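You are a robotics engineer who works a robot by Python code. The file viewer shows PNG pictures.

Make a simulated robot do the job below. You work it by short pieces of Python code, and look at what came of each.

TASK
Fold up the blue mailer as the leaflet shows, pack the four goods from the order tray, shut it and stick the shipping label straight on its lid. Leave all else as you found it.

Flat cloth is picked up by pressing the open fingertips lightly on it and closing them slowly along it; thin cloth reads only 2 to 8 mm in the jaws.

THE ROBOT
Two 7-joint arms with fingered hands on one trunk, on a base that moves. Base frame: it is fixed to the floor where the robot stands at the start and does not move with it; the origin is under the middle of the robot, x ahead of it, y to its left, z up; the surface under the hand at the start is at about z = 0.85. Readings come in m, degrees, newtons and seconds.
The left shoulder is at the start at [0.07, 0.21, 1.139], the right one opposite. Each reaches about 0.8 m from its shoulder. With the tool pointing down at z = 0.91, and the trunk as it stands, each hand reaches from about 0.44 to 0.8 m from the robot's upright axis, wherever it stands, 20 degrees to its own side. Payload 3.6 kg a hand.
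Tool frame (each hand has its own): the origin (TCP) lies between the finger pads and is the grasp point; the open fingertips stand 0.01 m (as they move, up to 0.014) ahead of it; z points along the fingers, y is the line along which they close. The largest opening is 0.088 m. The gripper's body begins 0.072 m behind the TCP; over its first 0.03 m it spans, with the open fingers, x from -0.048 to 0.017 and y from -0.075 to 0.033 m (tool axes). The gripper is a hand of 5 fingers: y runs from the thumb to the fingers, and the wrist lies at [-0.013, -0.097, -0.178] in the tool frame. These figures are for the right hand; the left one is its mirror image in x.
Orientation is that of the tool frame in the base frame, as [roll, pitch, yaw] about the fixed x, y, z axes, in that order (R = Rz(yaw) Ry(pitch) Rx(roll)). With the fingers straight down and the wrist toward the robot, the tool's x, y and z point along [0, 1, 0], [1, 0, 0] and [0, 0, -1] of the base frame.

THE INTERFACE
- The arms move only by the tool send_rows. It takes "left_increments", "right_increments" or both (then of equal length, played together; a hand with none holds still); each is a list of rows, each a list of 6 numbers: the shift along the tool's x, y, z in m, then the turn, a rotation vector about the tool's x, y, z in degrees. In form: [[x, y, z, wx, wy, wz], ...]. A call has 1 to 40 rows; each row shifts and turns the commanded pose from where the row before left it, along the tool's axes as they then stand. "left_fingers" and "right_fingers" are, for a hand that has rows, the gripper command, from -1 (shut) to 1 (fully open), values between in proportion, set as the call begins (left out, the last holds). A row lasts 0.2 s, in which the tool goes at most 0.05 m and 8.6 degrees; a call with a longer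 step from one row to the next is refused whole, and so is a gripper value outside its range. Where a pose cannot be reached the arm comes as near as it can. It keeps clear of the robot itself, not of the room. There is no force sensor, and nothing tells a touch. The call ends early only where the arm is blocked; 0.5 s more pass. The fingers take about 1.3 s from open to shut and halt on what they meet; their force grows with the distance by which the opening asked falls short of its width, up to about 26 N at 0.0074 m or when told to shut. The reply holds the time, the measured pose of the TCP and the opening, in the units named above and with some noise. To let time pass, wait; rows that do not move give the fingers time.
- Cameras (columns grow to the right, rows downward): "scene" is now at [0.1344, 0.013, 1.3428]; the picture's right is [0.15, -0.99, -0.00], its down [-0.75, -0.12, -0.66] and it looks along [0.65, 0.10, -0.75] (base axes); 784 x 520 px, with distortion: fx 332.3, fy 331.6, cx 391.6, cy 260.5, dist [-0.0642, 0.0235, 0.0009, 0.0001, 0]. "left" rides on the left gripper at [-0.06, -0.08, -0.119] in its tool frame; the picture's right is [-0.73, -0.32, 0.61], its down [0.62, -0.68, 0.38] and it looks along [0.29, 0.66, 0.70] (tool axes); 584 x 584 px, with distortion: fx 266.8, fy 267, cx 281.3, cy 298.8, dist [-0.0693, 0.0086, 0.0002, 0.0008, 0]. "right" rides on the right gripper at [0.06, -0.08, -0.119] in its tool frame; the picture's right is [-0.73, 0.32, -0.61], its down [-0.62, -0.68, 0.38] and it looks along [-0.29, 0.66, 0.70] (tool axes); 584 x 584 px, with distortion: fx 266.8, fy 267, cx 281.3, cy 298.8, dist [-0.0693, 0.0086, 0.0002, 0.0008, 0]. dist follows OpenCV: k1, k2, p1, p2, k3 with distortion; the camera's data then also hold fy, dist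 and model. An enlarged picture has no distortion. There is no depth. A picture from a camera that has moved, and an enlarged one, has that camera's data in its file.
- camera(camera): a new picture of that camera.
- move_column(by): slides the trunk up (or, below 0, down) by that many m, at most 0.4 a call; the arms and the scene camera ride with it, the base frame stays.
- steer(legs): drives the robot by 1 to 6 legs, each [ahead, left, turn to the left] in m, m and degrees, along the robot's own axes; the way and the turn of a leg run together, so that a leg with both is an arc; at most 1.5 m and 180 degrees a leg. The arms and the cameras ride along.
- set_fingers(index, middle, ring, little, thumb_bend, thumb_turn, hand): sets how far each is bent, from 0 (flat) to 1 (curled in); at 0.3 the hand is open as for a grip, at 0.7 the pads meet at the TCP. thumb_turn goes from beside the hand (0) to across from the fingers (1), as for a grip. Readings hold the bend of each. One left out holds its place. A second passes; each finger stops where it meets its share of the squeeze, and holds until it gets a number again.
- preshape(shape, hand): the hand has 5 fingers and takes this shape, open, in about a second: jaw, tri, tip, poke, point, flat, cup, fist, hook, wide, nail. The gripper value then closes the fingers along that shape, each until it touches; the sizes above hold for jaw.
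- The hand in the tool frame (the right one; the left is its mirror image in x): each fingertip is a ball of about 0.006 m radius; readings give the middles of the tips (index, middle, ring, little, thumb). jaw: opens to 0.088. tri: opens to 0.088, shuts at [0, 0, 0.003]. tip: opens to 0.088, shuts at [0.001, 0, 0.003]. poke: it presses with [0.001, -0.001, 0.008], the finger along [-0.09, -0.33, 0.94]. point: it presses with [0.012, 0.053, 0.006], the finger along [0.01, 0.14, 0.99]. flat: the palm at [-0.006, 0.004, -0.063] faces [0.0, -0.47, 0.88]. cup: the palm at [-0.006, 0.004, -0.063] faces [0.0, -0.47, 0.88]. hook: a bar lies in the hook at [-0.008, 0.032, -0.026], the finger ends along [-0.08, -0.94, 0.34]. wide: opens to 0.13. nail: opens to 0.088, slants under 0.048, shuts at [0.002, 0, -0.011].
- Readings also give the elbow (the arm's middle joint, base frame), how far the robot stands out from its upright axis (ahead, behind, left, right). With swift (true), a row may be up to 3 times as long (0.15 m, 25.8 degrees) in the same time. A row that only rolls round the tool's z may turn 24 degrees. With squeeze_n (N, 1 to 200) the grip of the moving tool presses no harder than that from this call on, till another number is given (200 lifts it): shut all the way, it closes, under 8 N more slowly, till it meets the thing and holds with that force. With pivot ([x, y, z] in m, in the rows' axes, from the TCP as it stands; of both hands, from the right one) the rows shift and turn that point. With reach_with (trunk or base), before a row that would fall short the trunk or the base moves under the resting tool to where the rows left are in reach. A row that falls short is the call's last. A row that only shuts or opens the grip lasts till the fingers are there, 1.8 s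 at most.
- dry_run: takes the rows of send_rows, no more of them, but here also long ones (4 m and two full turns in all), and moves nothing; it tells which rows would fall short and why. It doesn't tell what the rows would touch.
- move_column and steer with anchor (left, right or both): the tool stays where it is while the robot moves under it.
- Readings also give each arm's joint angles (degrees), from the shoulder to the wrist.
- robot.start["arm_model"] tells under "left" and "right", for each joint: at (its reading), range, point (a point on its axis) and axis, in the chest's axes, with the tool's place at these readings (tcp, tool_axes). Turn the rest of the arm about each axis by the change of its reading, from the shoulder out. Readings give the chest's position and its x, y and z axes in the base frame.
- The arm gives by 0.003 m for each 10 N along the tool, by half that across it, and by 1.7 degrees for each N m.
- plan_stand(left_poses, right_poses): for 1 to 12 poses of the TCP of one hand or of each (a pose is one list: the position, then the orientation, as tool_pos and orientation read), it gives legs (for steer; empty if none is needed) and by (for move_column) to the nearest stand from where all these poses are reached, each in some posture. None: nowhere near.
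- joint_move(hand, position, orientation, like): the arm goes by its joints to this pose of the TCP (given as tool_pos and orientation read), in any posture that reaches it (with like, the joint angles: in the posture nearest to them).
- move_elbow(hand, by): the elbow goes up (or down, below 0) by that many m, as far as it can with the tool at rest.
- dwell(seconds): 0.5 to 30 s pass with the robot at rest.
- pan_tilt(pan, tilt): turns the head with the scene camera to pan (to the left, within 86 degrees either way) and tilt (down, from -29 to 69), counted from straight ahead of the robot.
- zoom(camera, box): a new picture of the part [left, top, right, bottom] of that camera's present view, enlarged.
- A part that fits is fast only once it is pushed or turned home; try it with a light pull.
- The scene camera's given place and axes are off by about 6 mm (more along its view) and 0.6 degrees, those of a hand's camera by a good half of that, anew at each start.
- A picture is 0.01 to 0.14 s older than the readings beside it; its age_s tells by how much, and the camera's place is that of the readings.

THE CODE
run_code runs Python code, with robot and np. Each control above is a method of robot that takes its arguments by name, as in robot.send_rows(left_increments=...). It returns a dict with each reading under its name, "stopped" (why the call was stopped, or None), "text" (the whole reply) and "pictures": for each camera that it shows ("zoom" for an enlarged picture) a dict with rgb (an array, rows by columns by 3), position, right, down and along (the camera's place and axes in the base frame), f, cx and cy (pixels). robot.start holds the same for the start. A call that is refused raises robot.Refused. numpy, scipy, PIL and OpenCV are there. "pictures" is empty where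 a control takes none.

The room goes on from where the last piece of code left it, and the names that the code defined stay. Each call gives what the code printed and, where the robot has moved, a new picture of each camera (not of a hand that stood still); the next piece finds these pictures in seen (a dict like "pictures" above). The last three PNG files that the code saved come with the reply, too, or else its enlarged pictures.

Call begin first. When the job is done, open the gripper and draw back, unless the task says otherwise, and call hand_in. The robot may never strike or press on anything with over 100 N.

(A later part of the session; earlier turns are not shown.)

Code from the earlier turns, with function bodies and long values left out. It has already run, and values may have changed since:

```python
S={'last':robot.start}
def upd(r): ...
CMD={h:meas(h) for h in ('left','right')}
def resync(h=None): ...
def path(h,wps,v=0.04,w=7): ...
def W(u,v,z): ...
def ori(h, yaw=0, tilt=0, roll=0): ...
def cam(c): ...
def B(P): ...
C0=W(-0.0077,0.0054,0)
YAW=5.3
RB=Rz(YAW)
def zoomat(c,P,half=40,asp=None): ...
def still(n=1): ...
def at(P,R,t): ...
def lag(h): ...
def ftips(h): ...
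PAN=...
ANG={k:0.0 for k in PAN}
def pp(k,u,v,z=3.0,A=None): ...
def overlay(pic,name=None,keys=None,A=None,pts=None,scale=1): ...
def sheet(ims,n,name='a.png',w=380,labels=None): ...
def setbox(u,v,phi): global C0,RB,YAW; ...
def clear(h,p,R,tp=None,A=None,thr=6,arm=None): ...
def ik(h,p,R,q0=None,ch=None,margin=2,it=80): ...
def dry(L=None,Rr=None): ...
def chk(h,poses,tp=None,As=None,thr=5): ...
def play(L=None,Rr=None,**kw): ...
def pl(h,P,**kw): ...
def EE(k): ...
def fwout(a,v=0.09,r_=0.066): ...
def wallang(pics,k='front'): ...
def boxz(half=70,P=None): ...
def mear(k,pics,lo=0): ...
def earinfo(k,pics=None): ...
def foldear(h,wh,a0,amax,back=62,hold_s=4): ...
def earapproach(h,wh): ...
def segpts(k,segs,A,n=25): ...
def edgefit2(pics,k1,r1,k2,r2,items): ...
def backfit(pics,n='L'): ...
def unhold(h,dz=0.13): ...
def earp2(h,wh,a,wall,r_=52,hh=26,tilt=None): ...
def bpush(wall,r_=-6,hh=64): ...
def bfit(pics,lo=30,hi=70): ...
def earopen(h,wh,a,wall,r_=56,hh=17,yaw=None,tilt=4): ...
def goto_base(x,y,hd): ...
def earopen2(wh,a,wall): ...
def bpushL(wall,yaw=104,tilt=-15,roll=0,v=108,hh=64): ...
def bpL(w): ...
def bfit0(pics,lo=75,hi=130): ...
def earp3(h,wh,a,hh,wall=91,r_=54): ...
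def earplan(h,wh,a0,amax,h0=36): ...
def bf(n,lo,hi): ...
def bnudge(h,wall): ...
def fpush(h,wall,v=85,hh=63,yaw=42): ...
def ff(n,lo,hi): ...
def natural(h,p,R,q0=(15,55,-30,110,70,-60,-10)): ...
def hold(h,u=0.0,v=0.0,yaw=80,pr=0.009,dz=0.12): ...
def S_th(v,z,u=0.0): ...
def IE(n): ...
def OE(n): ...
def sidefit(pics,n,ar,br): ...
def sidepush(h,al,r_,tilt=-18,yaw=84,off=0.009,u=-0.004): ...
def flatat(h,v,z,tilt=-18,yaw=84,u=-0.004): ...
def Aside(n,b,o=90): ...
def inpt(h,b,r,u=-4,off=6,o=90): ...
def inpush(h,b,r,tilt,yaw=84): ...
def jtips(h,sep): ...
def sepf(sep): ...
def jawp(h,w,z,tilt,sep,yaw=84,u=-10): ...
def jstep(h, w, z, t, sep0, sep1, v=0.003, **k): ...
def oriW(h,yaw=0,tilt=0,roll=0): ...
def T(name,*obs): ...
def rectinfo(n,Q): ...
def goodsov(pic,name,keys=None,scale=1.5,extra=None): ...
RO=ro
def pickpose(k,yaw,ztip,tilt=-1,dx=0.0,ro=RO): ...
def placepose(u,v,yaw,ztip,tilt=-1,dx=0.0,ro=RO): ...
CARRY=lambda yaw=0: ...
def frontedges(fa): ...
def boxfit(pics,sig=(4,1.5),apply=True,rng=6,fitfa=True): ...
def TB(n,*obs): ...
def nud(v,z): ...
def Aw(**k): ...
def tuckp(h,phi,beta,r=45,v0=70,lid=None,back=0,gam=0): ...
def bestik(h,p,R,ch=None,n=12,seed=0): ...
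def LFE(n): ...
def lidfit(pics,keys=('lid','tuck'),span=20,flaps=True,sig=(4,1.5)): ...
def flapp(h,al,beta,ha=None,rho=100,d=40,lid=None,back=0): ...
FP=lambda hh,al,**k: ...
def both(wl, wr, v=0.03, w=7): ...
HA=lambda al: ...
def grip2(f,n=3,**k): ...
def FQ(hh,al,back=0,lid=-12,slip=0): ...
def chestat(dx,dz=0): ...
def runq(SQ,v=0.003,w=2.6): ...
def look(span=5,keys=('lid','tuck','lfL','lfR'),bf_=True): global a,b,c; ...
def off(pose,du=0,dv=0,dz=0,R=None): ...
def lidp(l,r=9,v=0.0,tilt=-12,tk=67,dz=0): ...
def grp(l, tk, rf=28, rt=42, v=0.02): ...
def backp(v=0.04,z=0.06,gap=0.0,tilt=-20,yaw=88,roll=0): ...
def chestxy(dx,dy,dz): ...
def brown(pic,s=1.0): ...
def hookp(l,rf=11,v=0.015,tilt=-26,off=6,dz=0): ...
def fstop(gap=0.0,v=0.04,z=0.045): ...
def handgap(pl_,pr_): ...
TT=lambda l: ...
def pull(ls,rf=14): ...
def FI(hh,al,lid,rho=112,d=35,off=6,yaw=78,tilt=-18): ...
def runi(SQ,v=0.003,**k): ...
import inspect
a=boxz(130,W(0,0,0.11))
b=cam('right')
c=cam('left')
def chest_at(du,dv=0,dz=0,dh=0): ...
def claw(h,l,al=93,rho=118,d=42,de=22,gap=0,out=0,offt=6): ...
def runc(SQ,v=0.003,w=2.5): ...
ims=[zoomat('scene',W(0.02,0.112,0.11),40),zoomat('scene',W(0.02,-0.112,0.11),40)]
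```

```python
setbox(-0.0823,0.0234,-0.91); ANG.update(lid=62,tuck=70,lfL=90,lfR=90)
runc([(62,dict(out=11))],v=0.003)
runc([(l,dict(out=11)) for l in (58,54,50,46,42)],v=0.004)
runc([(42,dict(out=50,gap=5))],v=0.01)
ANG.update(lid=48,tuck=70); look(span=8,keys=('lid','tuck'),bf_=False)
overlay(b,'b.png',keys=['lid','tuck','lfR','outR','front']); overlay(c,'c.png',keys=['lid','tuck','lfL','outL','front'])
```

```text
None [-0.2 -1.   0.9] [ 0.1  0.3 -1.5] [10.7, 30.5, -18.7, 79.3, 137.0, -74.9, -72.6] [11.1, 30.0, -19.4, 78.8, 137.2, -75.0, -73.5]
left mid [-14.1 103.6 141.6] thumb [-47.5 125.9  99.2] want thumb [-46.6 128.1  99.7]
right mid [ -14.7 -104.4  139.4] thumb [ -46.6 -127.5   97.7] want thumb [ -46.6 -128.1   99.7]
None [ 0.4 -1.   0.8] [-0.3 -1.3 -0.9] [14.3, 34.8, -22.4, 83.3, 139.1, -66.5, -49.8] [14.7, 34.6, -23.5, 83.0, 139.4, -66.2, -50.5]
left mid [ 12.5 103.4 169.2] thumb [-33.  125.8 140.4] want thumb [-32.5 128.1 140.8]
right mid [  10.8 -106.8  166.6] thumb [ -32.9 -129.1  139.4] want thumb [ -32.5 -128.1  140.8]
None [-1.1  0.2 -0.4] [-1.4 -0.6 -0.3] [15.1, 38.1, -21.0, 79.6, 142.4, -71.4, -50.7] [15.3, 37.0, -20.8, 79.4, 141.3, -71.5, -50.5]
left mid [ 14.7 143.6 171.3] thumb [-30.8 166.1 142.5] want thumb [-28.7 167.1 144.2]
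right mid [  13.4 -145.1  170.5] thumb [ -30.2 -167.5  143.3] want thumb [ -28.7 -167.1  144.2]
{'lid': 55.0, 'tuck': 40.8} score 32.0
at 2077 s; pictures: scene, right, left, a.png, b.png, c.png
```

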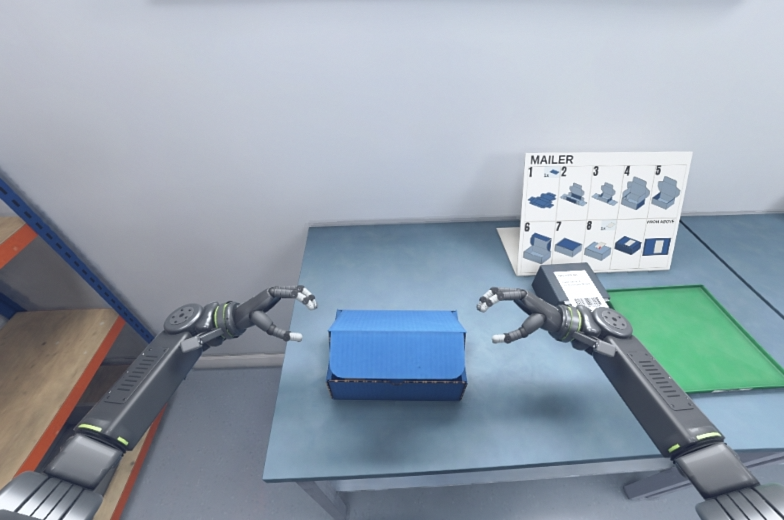

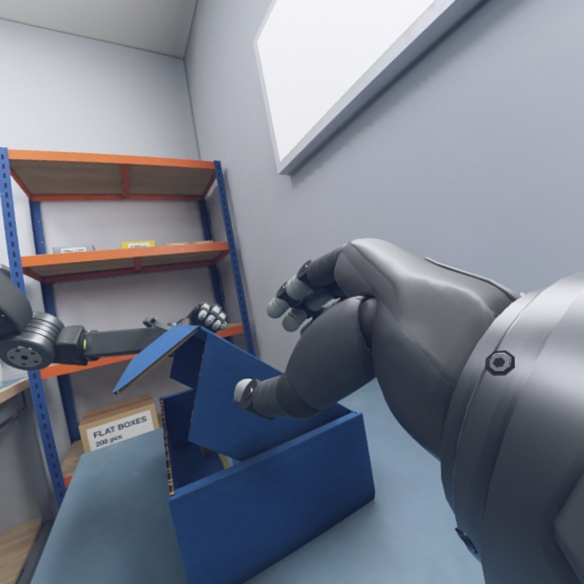

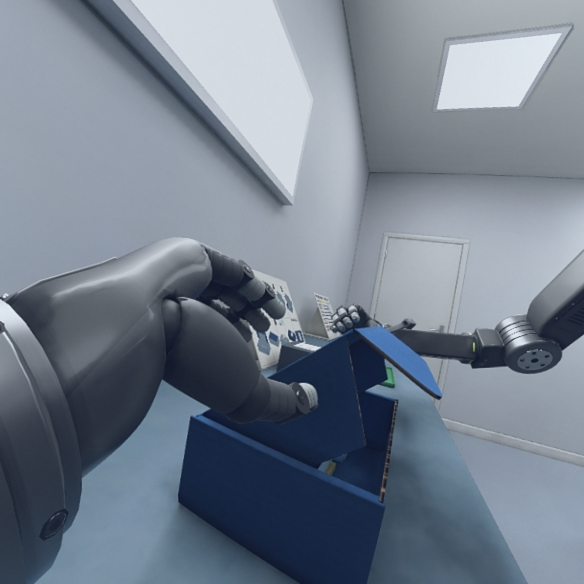

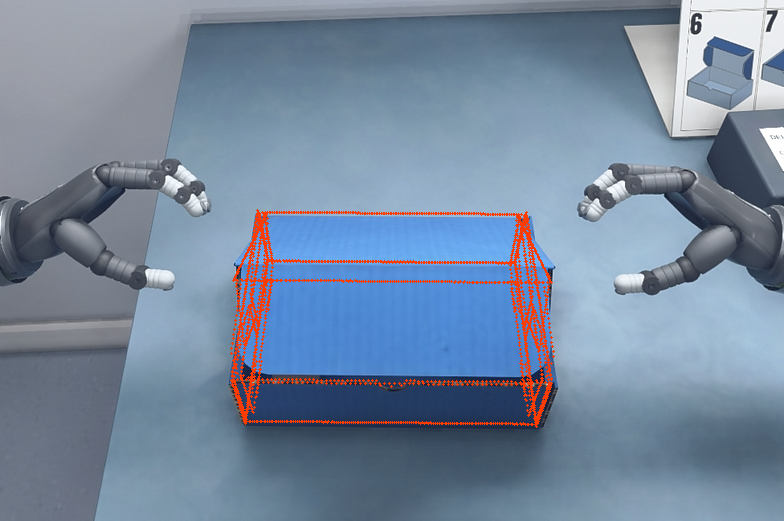

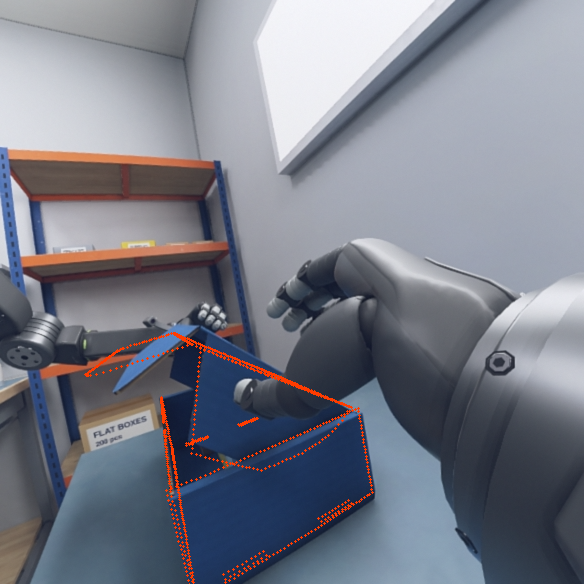

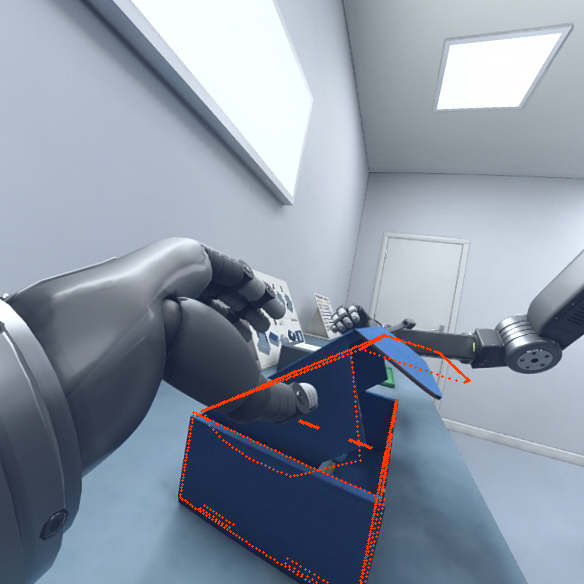

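```python
ANG.update(lid=50.5,tuck=69,lfL=90,lfR=90)
b=zoomat('right',W(-0.05,-0.08,0.12),110); c=zoomat('left',W(-0.05,0.08,0.12),110)
overlay(a,'a.png',keys=['lid','tuck','front']);overlay(b,'b.png',keys=['lid','tuck','lfR','outR','front']); overlay(c,'c.png',keys=['lid','tuck','lfL','outL','front'])
for l in (50,55,58,60,62,64,66,70,80,90):
    print(l,[ (tk,np.round(B(pp('tuck',373.5,0,0,Aw(lid=l,tuck=tk)))*1000,1)[[0,2]].tolist()) for tk in (69,90,100,105,110)])
print(np.round(B(pp('front',-154,0,3))*1000,1),np.round(B(pp('front',-154,0,0))*1000,1),PAN['front'])
```

```text
50 [(69, [-99.4, 145.9]), (90, [-84.0, 125.3]), (100, [-74.3, 117.7]), (105, [-69.0, 114.6]), (110, [-63.4, 112.0])]
55 [(69, [-104.5, 130.2]), (90, [-87.3, 111.1]), (100, [-77.0, 104.4]), (105, [-71.4, 101.8]), (110, [-65.7, 99.6])]
58 [(69, [-106.8, 120.7]), (90, [-88.7, 102.4]), (100, [-78.1, 96.3]), (105, [-72.4, 94.0]), (110, [-66.5, 92.1])]
60 [(69, [-108.1, 114.2]), (90, [-89.4, 96.6]), (100, [-78.5, 90.9]), (105, [-72.7, 88.7]), (110, [-66.8, 87.1])]
62 [(69, [-109.2, 107.7]), (90, [-89.9, 90.8]), (100, [-78.8, 85.4]), (105, [-72.9, 83.5]), (110, [-67.0, 82.1])]
64 [(69, [-110.0, 101.2]), (90, [-90.1, 84.9]), (100, [-78.9, 80.0]), (105, [-73.0, 78.3]), (110, [-66.9, 77.1])]
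66 [(69, [-110.7, 94.7]), (90, [-90.2, 79.1]), (100, [-78.8, 74.5]), (105, [-72.8, 73.0]), (110, [-66.7, 72.0])]
70 [(69, [-111.2, 81.5]), (90, [-89.7, 67.4]), (100, [-78.0, 63.7]), (105, [-71.9, 62.6]), (110, [-65.8, 62.0])]
80 [(69, [-108.6, 48.8]), (90, [-84.9, 38.6]), (100, [-72.7, 37.0]), (105, [-66.6, 36.9]), (110, [-60.5, 37.5])]
90 [(69, [-100.3, 17.0]), (90, [-75.2, 11.1]), (100, [-62.9, 11.6]), (105, [-56.9, 12.6]), (110, [-50.9, 14.2])]
[-75.9  -0.   80.3] [-78.9   0.   80.3] ('base', ((-76.5, 0), (0, 1)), [(-76.5, -118), (-153.5, -118), (-153.5, -11), (-146, -8), (-143, 0), (-146, 8), (-153.5, 11), (-153.5, 118), (-76.5, 118)])
at 2077 s; pictures: a.png, b.png, c.png
```

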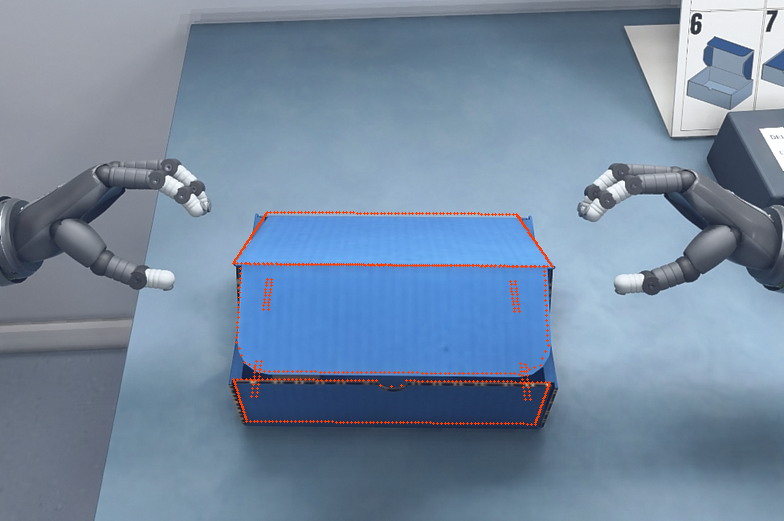

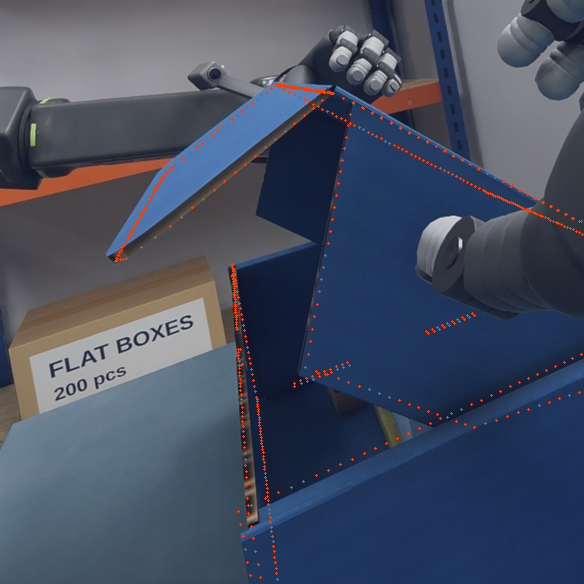

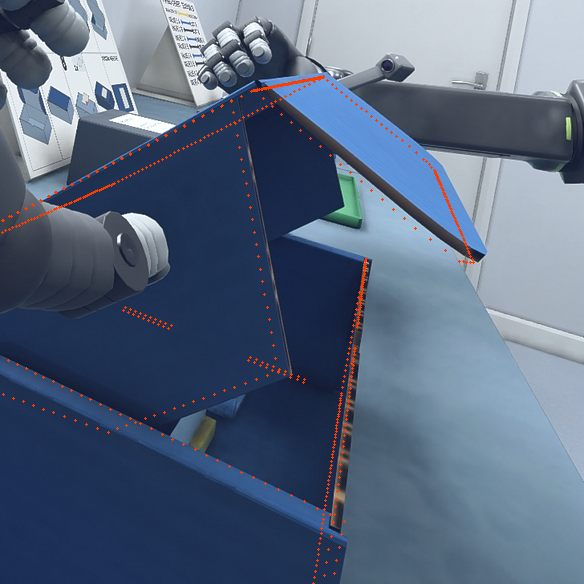

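```python
ANG.update(lid=50,tuck=69.5)
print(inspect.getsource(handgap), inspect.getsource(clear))
SQ=[(50,69),(53,85),(57,100),(60,106),(64,106),(68,102),(72,96)]
for l,tk in SQ:
    P,sep,tilt=grp(l,tk,30,46,0.0); print(l,tk,round(sep,1),round(tilt,1),np.round(B(P[0]+jtips('right',sep)[[1,4]]@P[1].T)*1000).tolist())
for du,dv,dz in ((-0.465,0,-0.08),(-0.465,0,0),(-0.52,0.04,-0.08),(-0.52,0.04,0),(-0.56,0.04,-0.04)):
    print(du,dv,dz)
    for l,tk in SQ[::3]:
        bq=bestik('right',*grp(l,tk,30,46,0)[0],chest_at(du,dv,dz),n=5); print('   R',l,None if bq is None else (round(bq[0]),np.round(bq[1]).astype(int)))
    bq=bestik('left',*backp(v=0.04,z=0.06,yaw=75,tilt=-10),chest_at(du,dv,dz),n=5); print('   L',None if bq is None else (round(bq[0]),np.round(bq[1]).astype(int)))
```

```text
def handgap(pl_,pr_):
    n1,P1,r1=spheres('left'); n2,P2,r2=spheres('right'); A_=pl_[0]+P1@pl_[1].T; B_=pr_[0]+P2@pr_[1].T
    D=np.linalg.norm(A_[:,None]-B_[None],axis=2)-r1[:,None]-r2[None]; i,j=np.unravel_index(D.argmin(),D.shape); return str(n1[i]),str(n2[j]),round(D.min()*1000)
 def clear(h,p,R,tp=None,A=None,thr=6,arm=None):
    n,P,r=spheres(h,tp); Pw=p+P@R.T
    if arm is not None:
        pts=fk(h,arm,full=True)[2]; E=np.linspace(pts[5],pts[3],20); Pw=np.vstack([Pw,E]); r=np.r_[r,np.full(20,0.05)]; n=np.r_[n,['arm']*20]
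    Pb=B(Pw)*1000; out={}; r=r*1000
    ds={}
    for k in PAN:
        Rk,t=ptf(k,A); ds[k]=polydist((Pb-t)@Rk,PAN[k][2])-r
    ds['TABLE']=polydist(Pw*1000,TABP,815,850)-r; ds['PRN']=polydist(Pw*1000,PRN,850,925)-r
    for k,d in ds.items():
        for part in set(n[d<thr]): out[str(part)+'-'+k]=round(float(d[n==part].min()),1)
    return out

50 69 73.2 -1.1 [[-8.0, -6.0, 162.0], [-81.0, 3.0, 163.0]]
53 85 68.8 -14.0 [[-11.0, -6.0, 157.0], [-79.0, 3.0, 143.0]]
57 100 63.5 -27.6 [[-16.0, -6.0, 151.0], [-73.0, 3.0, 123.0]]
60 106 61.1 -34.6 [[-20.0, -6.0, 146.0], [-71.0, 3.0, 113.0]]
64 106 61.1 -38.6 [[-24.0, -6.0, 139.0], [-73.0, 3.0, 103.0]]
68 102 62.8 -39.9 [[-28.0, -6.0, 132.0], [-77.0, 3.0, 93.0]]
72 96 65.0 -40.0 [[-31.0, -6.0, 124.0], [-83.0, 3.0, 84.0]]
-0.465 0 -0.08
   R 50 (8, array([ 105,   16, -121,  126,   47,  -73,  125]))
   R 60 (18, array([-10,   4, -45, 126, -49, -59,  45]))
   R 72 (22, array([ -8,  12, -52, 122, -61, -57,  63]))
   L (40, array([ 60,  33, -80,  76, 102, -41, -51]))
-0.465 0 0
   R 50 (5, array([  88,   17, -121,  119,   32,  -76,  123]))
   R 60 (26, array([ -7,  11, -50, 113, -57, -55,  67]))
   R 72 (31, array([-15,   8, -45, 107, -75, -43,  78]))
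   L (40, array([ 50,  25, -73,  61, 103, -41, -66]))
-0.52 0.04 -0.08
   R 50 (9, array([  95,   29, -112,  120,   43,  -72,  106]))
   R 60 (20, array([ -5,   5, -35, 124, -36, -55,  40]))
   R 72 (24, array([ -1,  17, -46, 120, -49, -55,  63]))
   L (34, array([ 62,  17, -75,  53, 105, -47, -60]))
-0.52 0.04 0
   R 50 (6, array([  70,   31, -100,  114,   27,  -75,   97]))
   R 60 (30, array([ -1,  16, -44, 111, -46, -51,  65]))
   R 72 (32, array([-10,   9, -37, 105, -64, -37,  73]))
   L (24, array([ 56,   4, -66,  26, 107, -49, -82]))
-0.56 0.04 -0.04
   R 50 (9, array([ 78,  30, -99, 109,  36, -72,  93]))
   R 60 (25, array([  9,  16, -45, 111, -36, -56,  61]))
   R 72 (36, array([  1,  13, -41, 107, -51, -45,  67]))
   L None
at 2077 s; pictures: none, as the robot has not moved
```

```python
L,Rr=both([off(CMD['left'],dv=0.02,dz=0.09)],[off(CMD['right'],dv=-0.02,dz=0.09)],v=0.03); play(L=L,Rr=Rr,quiet=True); still()
t_=C0+RB@[-0.505,0.02,0]; goto_base(t_[0],t_[1],YAW)
RT=ori('right',0,-32,RO)
def thp(l,tk,rt=46,v=0.015,offs=6,tilt=-32,sep=61):
    R=ori('right',0,tilt,RO); return (at(pp('tuck',303+rt,v*1000,-offs,Aw(lid=l,tuck=tk)),R,[0,-sep/2000,0.002]),R)
pre=off(thp(50,69),du=-0.02,dz=0.06)
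P=path('right',[(pre[0]+RB@[0.02,-0.12,0],pre[1]),pre],v=0.03,w=7); print(len(P),chk('right',P)); dry(Rr=P+[thp(50,69),thp(57,100),thp(66,105)])
bp=backp(v=0.035,z=0.06,yaw=75,tilt=-10,gap=0.012)
P2=path('left',[off(bp,dz=0.16,dv=0.05),off(bp,dz=0.05),bp],v=0.03); print(len(P2),chk('left',P2,tp=jtips('left',13))); dry(L=P2)
print(handgap(bp,thp(60,106)),handgap(bp,thp(50,69)))
```

```text
None [-0.0486, 0.199, 4.0] tips [-0.112   0.2108  0.2725] [-0.1175 -0.117   0.2719]
18 {}
right hand would fall short: row 11, 12, 13, 14, 15, 16, 17, 18 (row 11: joint 4 at its end (1 is at the shoulder); short by 0.004 m and 6.0 degrees; another posture of the arm reaches the last pose; with reach_with the robot looks for a place from which the rows are in reach)
right fingertips at the last pose, as now bent (base frame): [[0.43, 0.235, 0.978], [0.43, 0.221, 0.976], [0.431, 0.207, 0.978], [0.429, 0.193, 0.987], [0.382, 0.226, 0.948]]
17 {}
every row is in reach
left fingertips at the last pose, as now bent (base frame): [[0.558, 0.237, 0.914], [0.571, 0.241, 0.914], [0.584, 0.246, 0.916], [0.595, 0.25, 0.927], [0.544, 0.291, 0.904]]
('cam', 'index', 89) ('cam', 'index', 93)
at 2081 s; pictures: scene, right, left
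```

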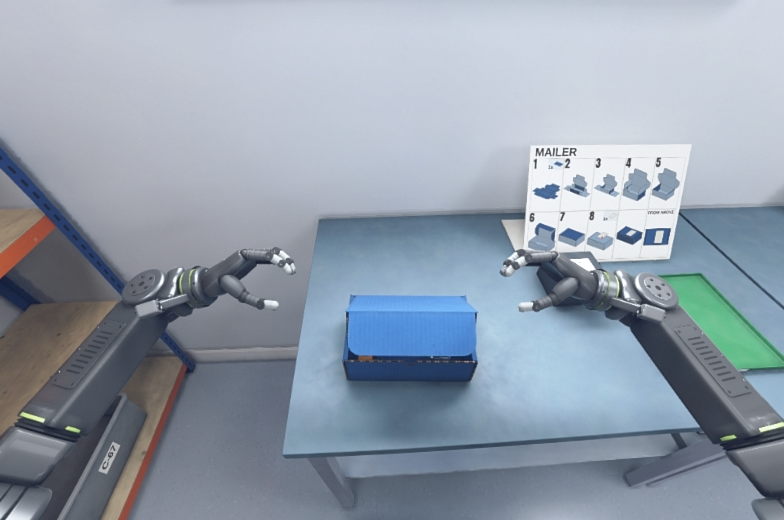

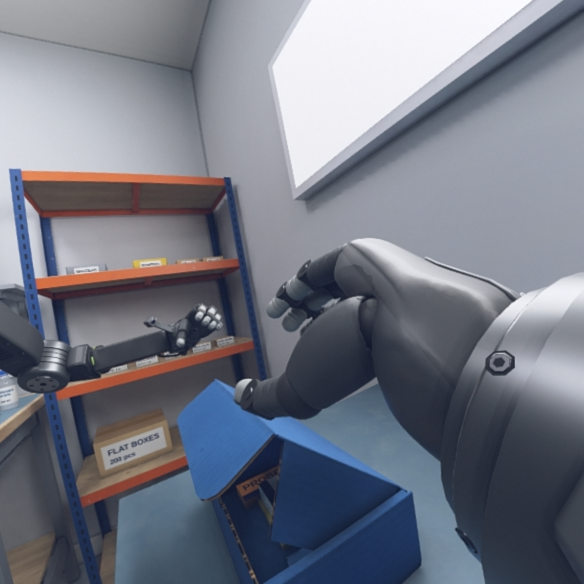

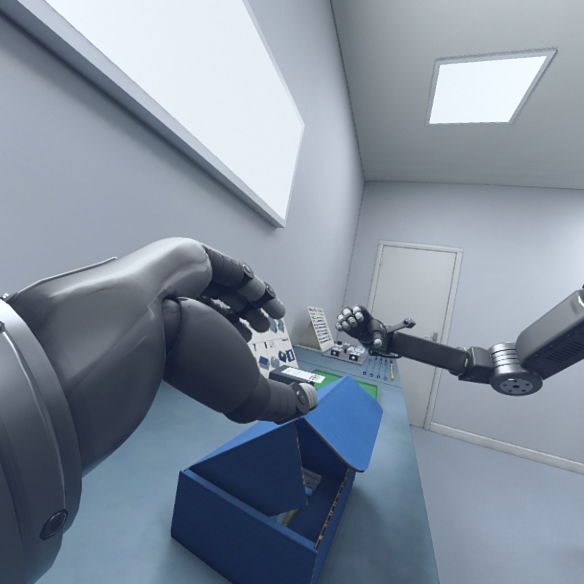

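```python
r=upd(robot.move_column(by=0.06)); resync()
pre=off(thp(50,69),du=-0.015,dz=0.04)
P=path('right',[(pre[0]+RB@[0.04,-0.12,0.03],pre[1]),pre],v=0.03,w=7); print(len(P),chk('right',P)); dry(Rr=P+[thp(50,69),thp(57,100),thp(66,105)])
for ps_ in (pre,thp(50,69),thp(57,100),thp(66,105),off(thp(66,105),dz=-0.055,du=-0.02)):
    print(np.round(ik('right',*ps_,[0,12,-45,112,-45,-55,60])[0]))
P2=path('left',[off(bp,dz=0.16,dv=0.05),off(bp,dz=0.05),bp],v=0.03); dry(L=P2); print(S['last']['right_joint angles'])
```

```text
18 {}
every row is in reach
right fingertips at the last pose, as now bent (base frame): [[0.43, 0.235, 0.978], [0.431, 0.221, 0.976], [0.432, 0.207, 0.978], [0.43, 0.193, 0.987], [0.383, 0.226, 0.949]]
[ -7.   1. -41. 130. -40. -64.  36.]
[ -4.   6. -42. 122. -41. -60.  46.]
[ -2.   9. -44. 115. -44. -56.  55.]
[ -3.  10. -45. 111. -47. -53.  60.]
[ -6.  11. -47. 103. -57. -47.  72.]
every row is in reach
left fingertips at the last pose, as now bent (base frame): [[0.556, 0.237, 0.915], [0.569, 0.242, 0.915], [0.582, 0.247, 0.917], [0.594, 0.251, 0.928], [0.542, 0.292, 0.905]]
[16.4, 45.2, -16.8, 92.0, 144.9, -66.1, -39.0]
at 2082 s; pictures: scene, right, left
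```

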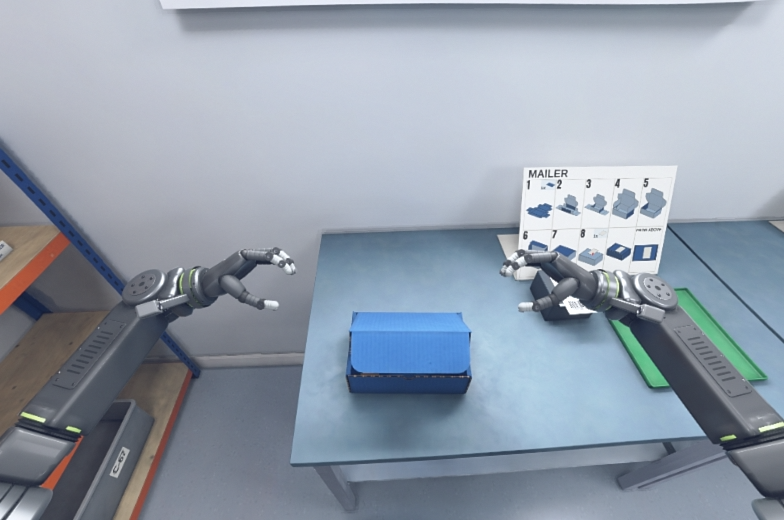

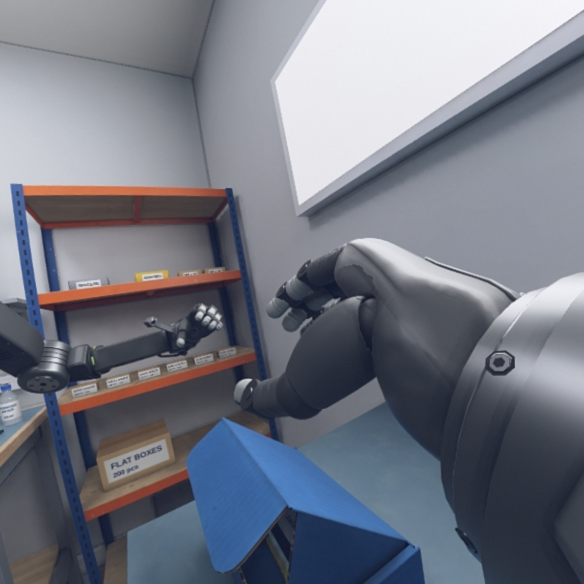

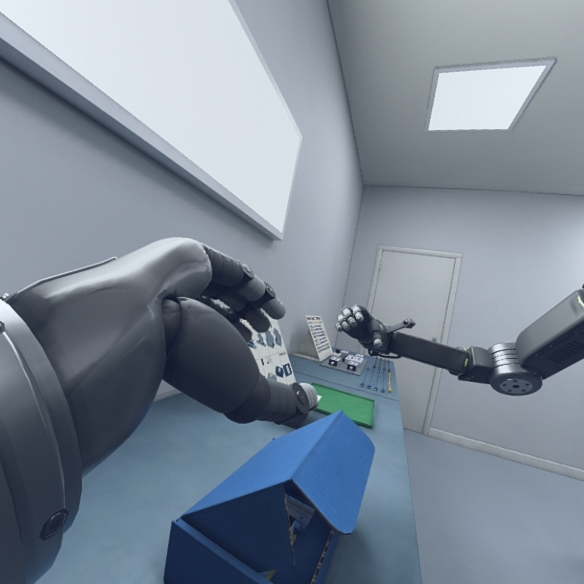

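```python
boxfit([boxz(55,W(-0.05,0,0.04))],fitfa=False,apply=False)
bp=backp(v=0.035,z=0.06,yaw=75,tilt=-10,gap=0.012)
P2=path('left',[off(bp,dz=0.16,dv=0.05),off(bp,dz=0.05),(*bp,0.01)],v=0.03)
play(L=P2,lf=-1,quiet=True); still(); print(np.round(lag('left'),1),ftips('left'),S['last']['left_joint angles'])
P=path('right',[(pre[0]+RB@[0.04,-0.12,0.03],pre[1]),pre],v=0.03,w=7)
play(Rr=P,rf=sepf(61),quiet=True); r=still(); print(np.round(lag('right'),1),ftips('right'),r['right_joint angles'],r['right_fingertips'])
a=boxz(110,W(0,0,0.08)); overlay(a,'a.png',keys=['lid','tuck','front'])
```

```text
du,dv,dphi,front [-0.15 -0.72 -0.03 90.24] score 32.5
[-0.8 -0.2  2.1] [[ 94.5  36.3  61.6]
 [107.3  41.6  60.5]
 [122.9  45.5  64.5]
 [135.   49.6  74.8]
 [100.1  38.   63.8]] [49.6, 10.2, -51.5, 42.9, 87.9, -53.9, -70.7]
[ 1.3  2.4 -0.5] [[-42.9  22.4 234.3]
 [-41.8   8.4 232.6]
 [-42.4  -6.2 234.7]
 [-45.4 -20.5 244.4]
 [-94.8  17.2 201.7]] [-3.5, 4.8, -44.4, 129.8, -40.7, -66.9, 40.9] [[0.0051, 0.0301, 0.0028], [-0.009, 0.0302, 0.0036], [-0.0234, 0.0309, 0.0003], [-0.0368, 0.0336, -0.0107], [-0.0003, -0.0311, 0.0022]]
at 2093 s; pictures: scene, right, left, a.png
```

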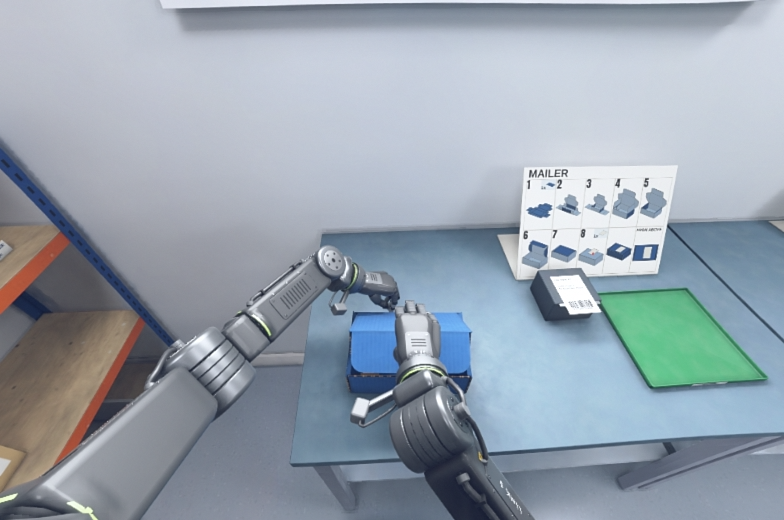

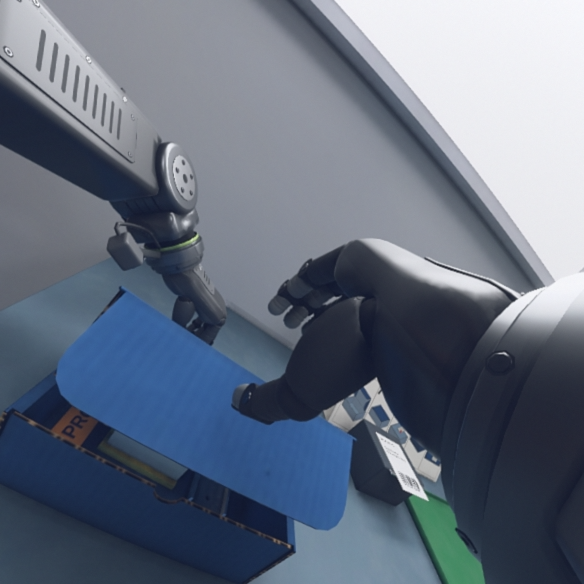

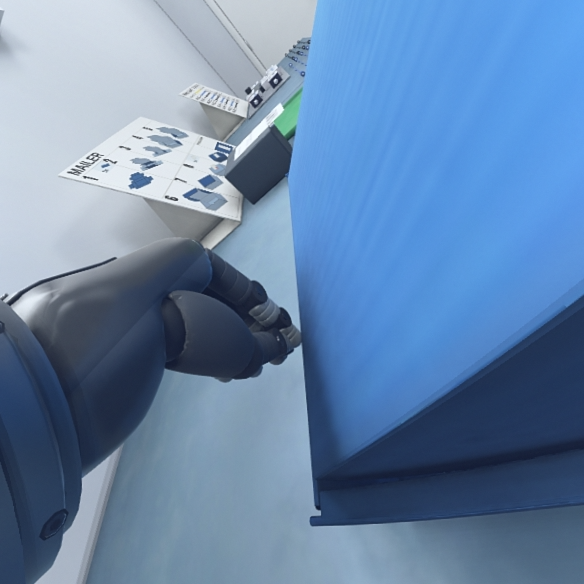

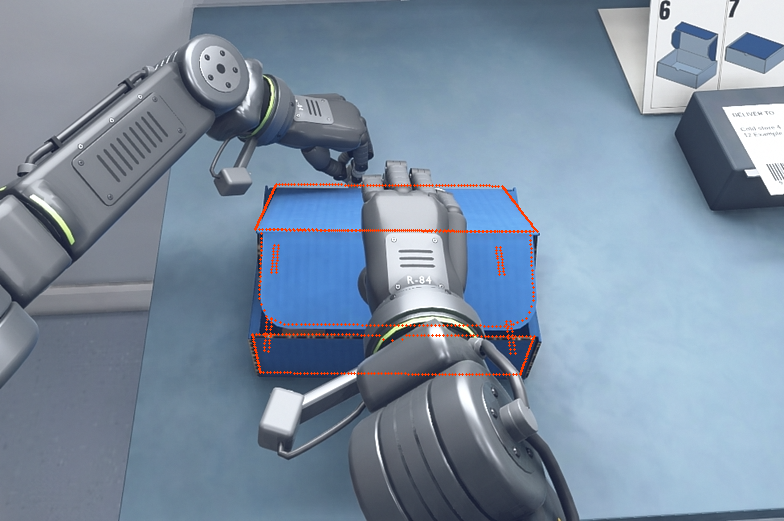

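```python
pl('left',path('left',[off(CMD['left'],du=-0.008)],v=0.004),quiet=True); still(); print(ftips('left')[0])
def runt(SQ,v=0.003,vv=0.025,**k):
    P=path('right',[thp(l,tk,v=vv,**k) for l,tk in SQ],v=v,w=2.5); r=pl('right',P,quiet=True); r2=still()
    print(r['stopped'],np.round(lag('right'),1),'thumb',ftips('right')[4],'want',np.round(B(P[-1][0]+P[-1][1]@[0,-0.0305,0.002])*1000,1),'mid',ftips('right')[1],'Lidx',ftips('left')[0])
def view(**k):
    global a,b,c
    ANG.update(k); a=boxz(95,W(0,0,0.08)); b=zoomat('right',W(-0.075,0.04,0.1),170); c=cam('left')
    overlay(a,'a.png',keys=['lid','tuck','front']); overlay(b,'b.png',keys=['lid','tuck','front'])
runt([(50,69)],v=0.008,offs=12)
runt([(50,70),(52,80),(54,90),(56,98)])
view(lid=56,tuck=98)
```

```text
[85.5 36.2 61.1]
None [0.4 1.2 0.3] thumb [-83.5  26.1 167.9] want [-83.6  25.  168.1] mid [-30.5  17.3 198.7] Lidx [85.5 36.3 61. ]
None [ 0.4  1.9 -0.6] thumb [-73.1  27.4 125.7] want [-74.   25.  127.5] mid [-21.   17.9 157.1] Lidx [85.5 35.8 62. ]
at 2102 s; pictures: scene, right, left, a.png, b.png
```

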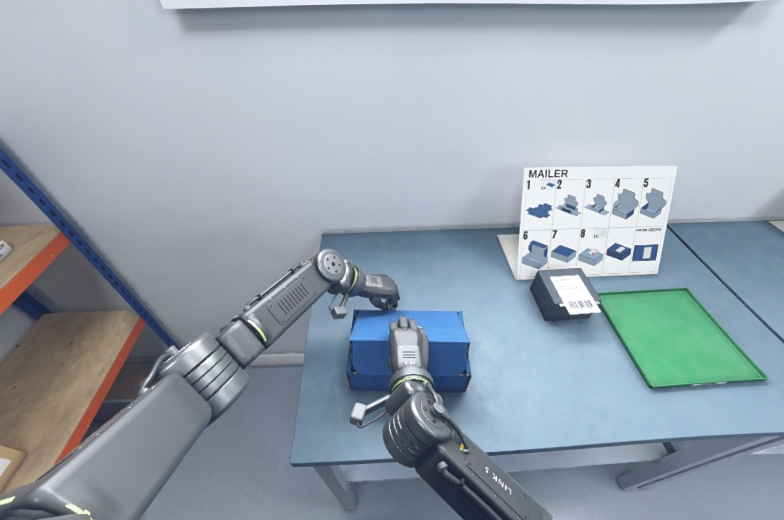

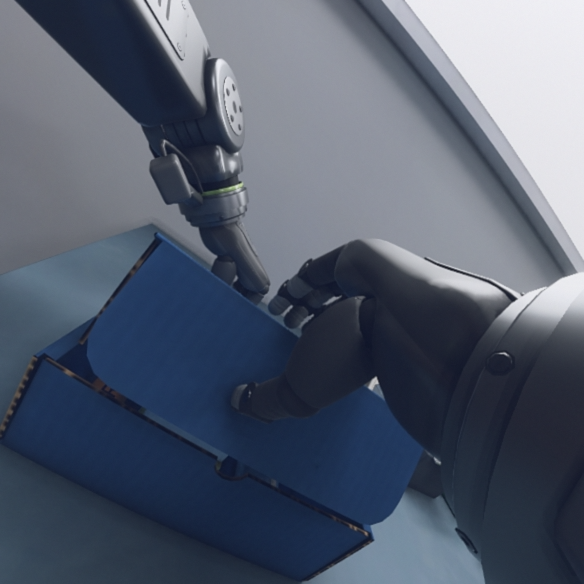

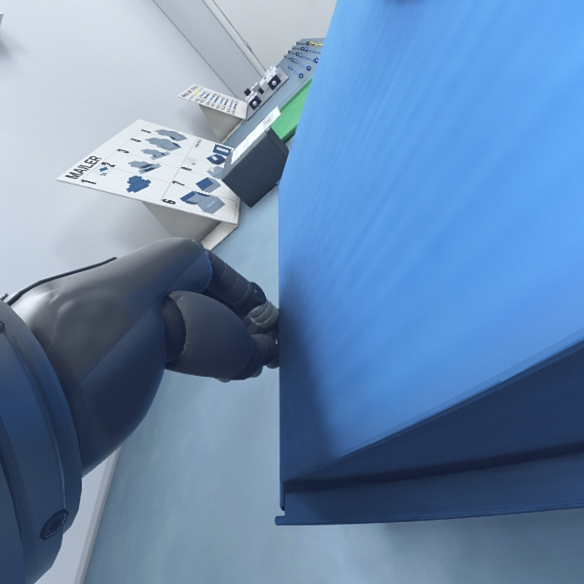

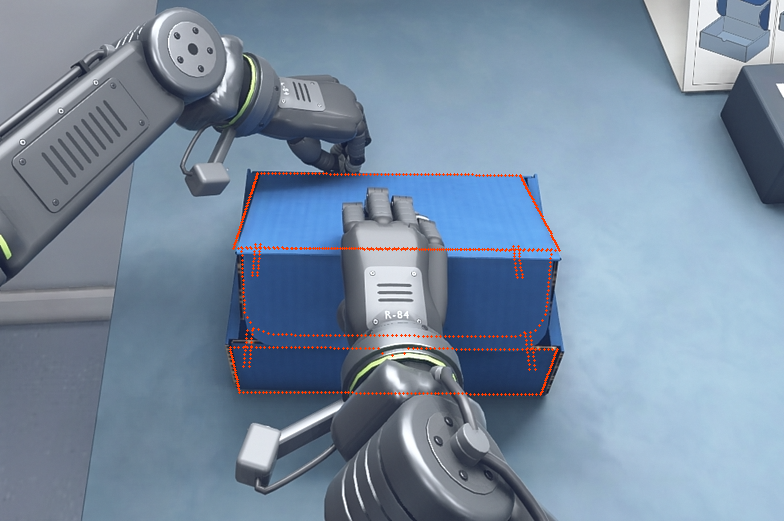

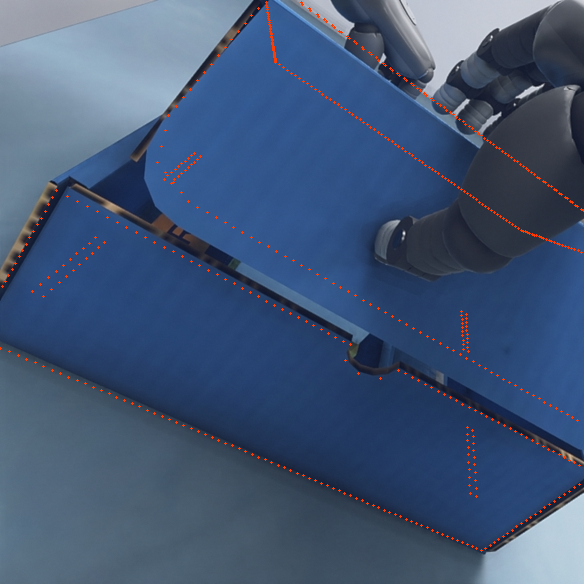

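```python
def thb(u,z,tilt=-32,v=0.025,t=(0,-0.0305,0.002)):
    R=ori('right',0,tilt,RO); return (at(W(u/1000,v,z/1000),R,t),R)
def runb(Q,v=0.002):
    P=path('right',[thb(*q) for q in Q],v=v,w=2.5); r=pl('right',P,quiet=True); r2=still()
    print(r['stopped'],np.round(lag('right'),1),'thumb',ftips('right')[4],'mid',ftips('right')[1],'Lidx',ftips('left')[0])
runb([(-70,123),(-67.5,119)])
b0=zoomat('right',W(-0.075,0.04,0.08),200)
boxfit([boxz(55,W(-0.05,0,0.04)),b0],fitfa=False,apply=False,rng=3)
view(lid=60,tuck=105)
```

```text
None [0.1 1.  1.1] thumb [-67.   26.5 119. ] mid [-14.8  17.  150.4] Lidx [85.3 43.8 63.5]
du,dv,dphi,front [ 5.91  2.04  1.24 90.32] score 54.2
at 2104 s; pictures: scene, right, a.png, b.png
```

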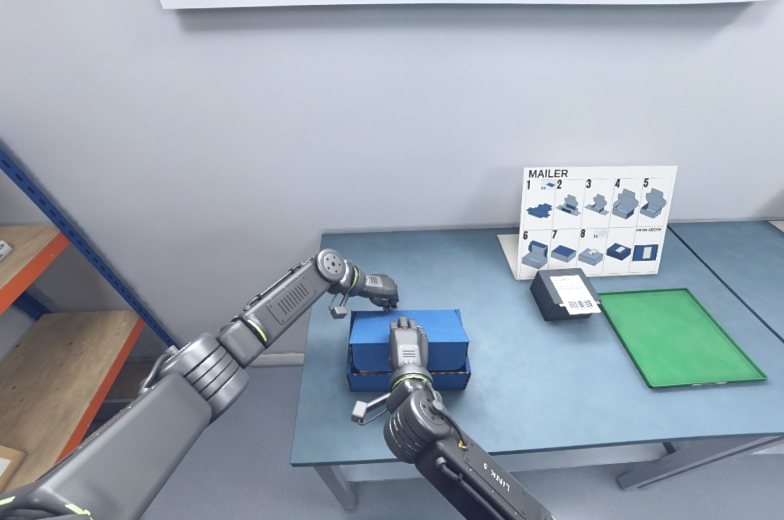

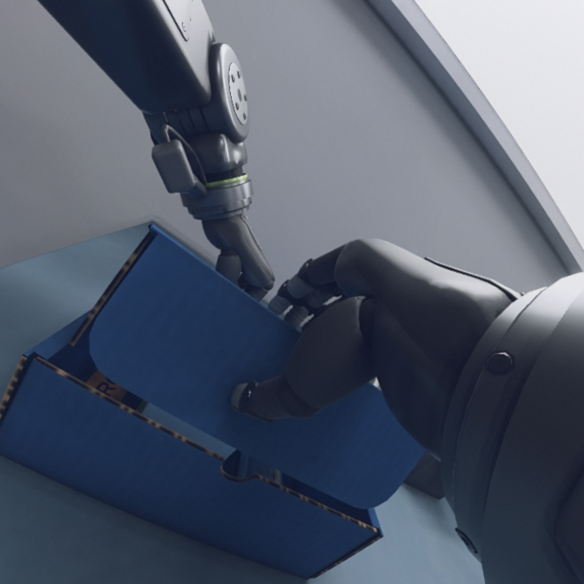

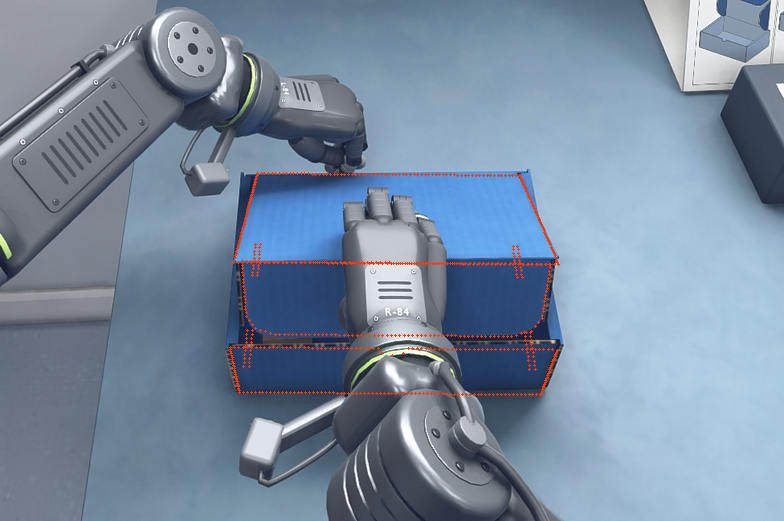

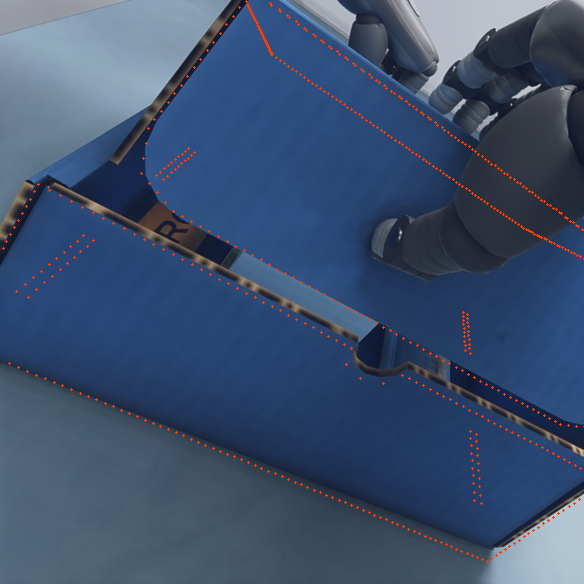

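```python
boxfit([boxz(55,W(-0.05,0,0.04)),b0],fitfa=False,rng=3); still(); print(ftips('right')[[1,4]],ftips('left'))
runb([(-68,119)])
b0=zoomat('right',W(-0.075,0.04,0.08),200)
boxfit([boxz(55,W(-0.05,0,0.04)),b0],fitfa=False,rng=3); print(ftips('right')[[1,4]],ftips('left')[[0,4]])
view(lid=60,tuck=105)
```

```text
du,dv,dphi,front [ 5.9   2.05  1.23 90.24] score 54.2
(np.float64(-0.0764), np.float64(0.0254), np.float64(0.32))
[[-20.1  15.5 150.1]
 [-73.1  25.5 119.3]] [[ 80.3  40.1  63.5]
 [ 91.9  46.4  63.6]
 [108.9  41.1  64.2]
 [121.1  45.   74.5]
 [ 89.6  22.2  74.9]]
None [ 0.8  1.5 -0.8] thumb [-68.7  27.  116.4] mid [-14.4  17.5 148.3] Lidx [80.3 40.1 63.5]
du,dv,dphi,front [ 0.01  0.14  0.02 90.25] score 55.1
(np.float64(-0.0764), np.float64(0.0255), np.float64(0.34))
[[-14.4  17.3 148.3]
 [-68.7  26.9 116.4]] [[80.3 39.9 63.5]
 [89.6 22.  74.9]]
at 2106 s; pictures: scene, right, a.png, b.png
```

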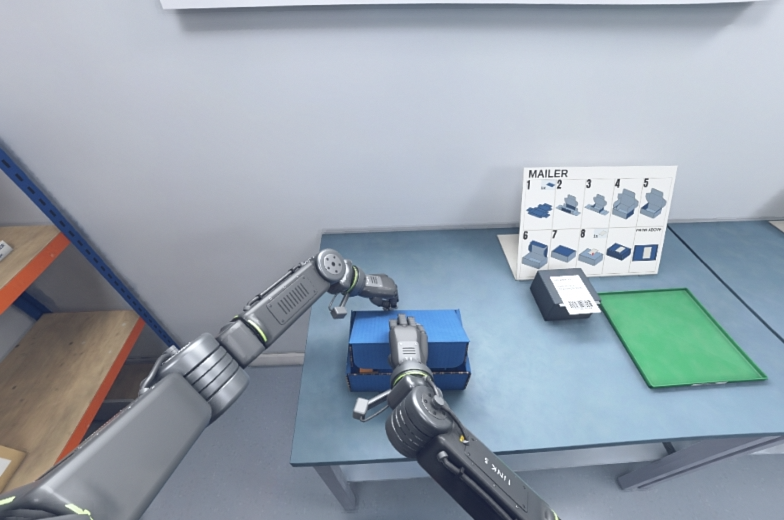

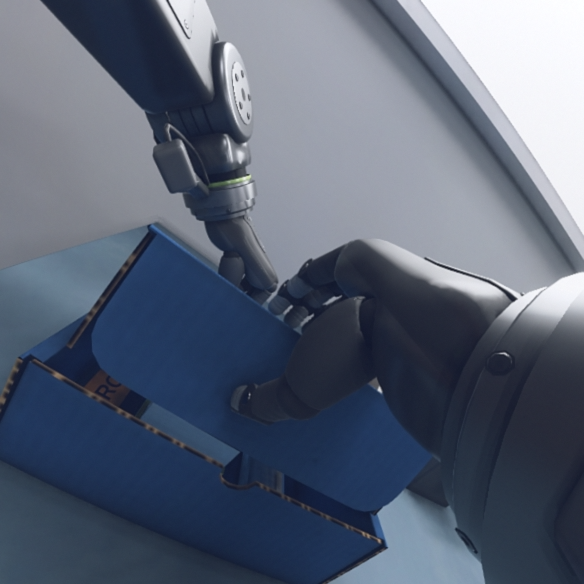

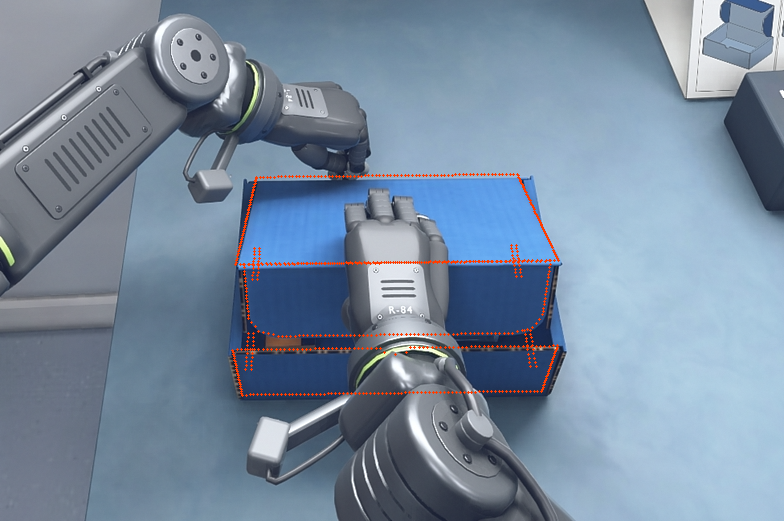

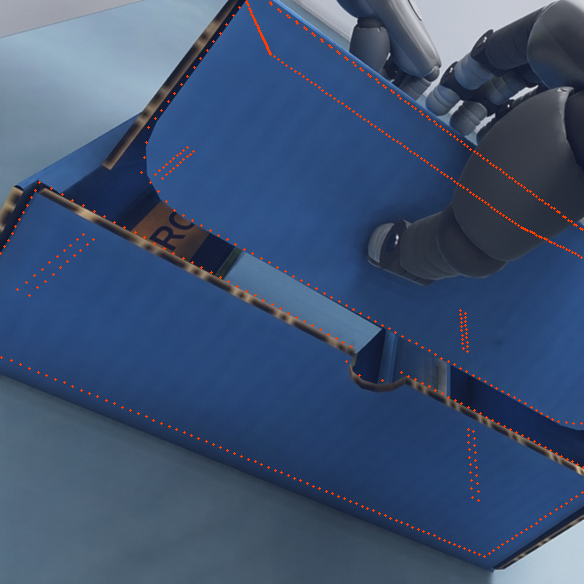

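```python
runb([(-68.5,110),(-70,103),(-72,96)])
view(lid=68,tuck=105)
```

```text
None [1.6 0.4 0.1] thumb [-71.   25.   94.8] mid [-19.2  15.9 126.5] Lidx [80.4 39.9 63.4]
at 2110 s; pictures: scene, right, a.png, b.png
```

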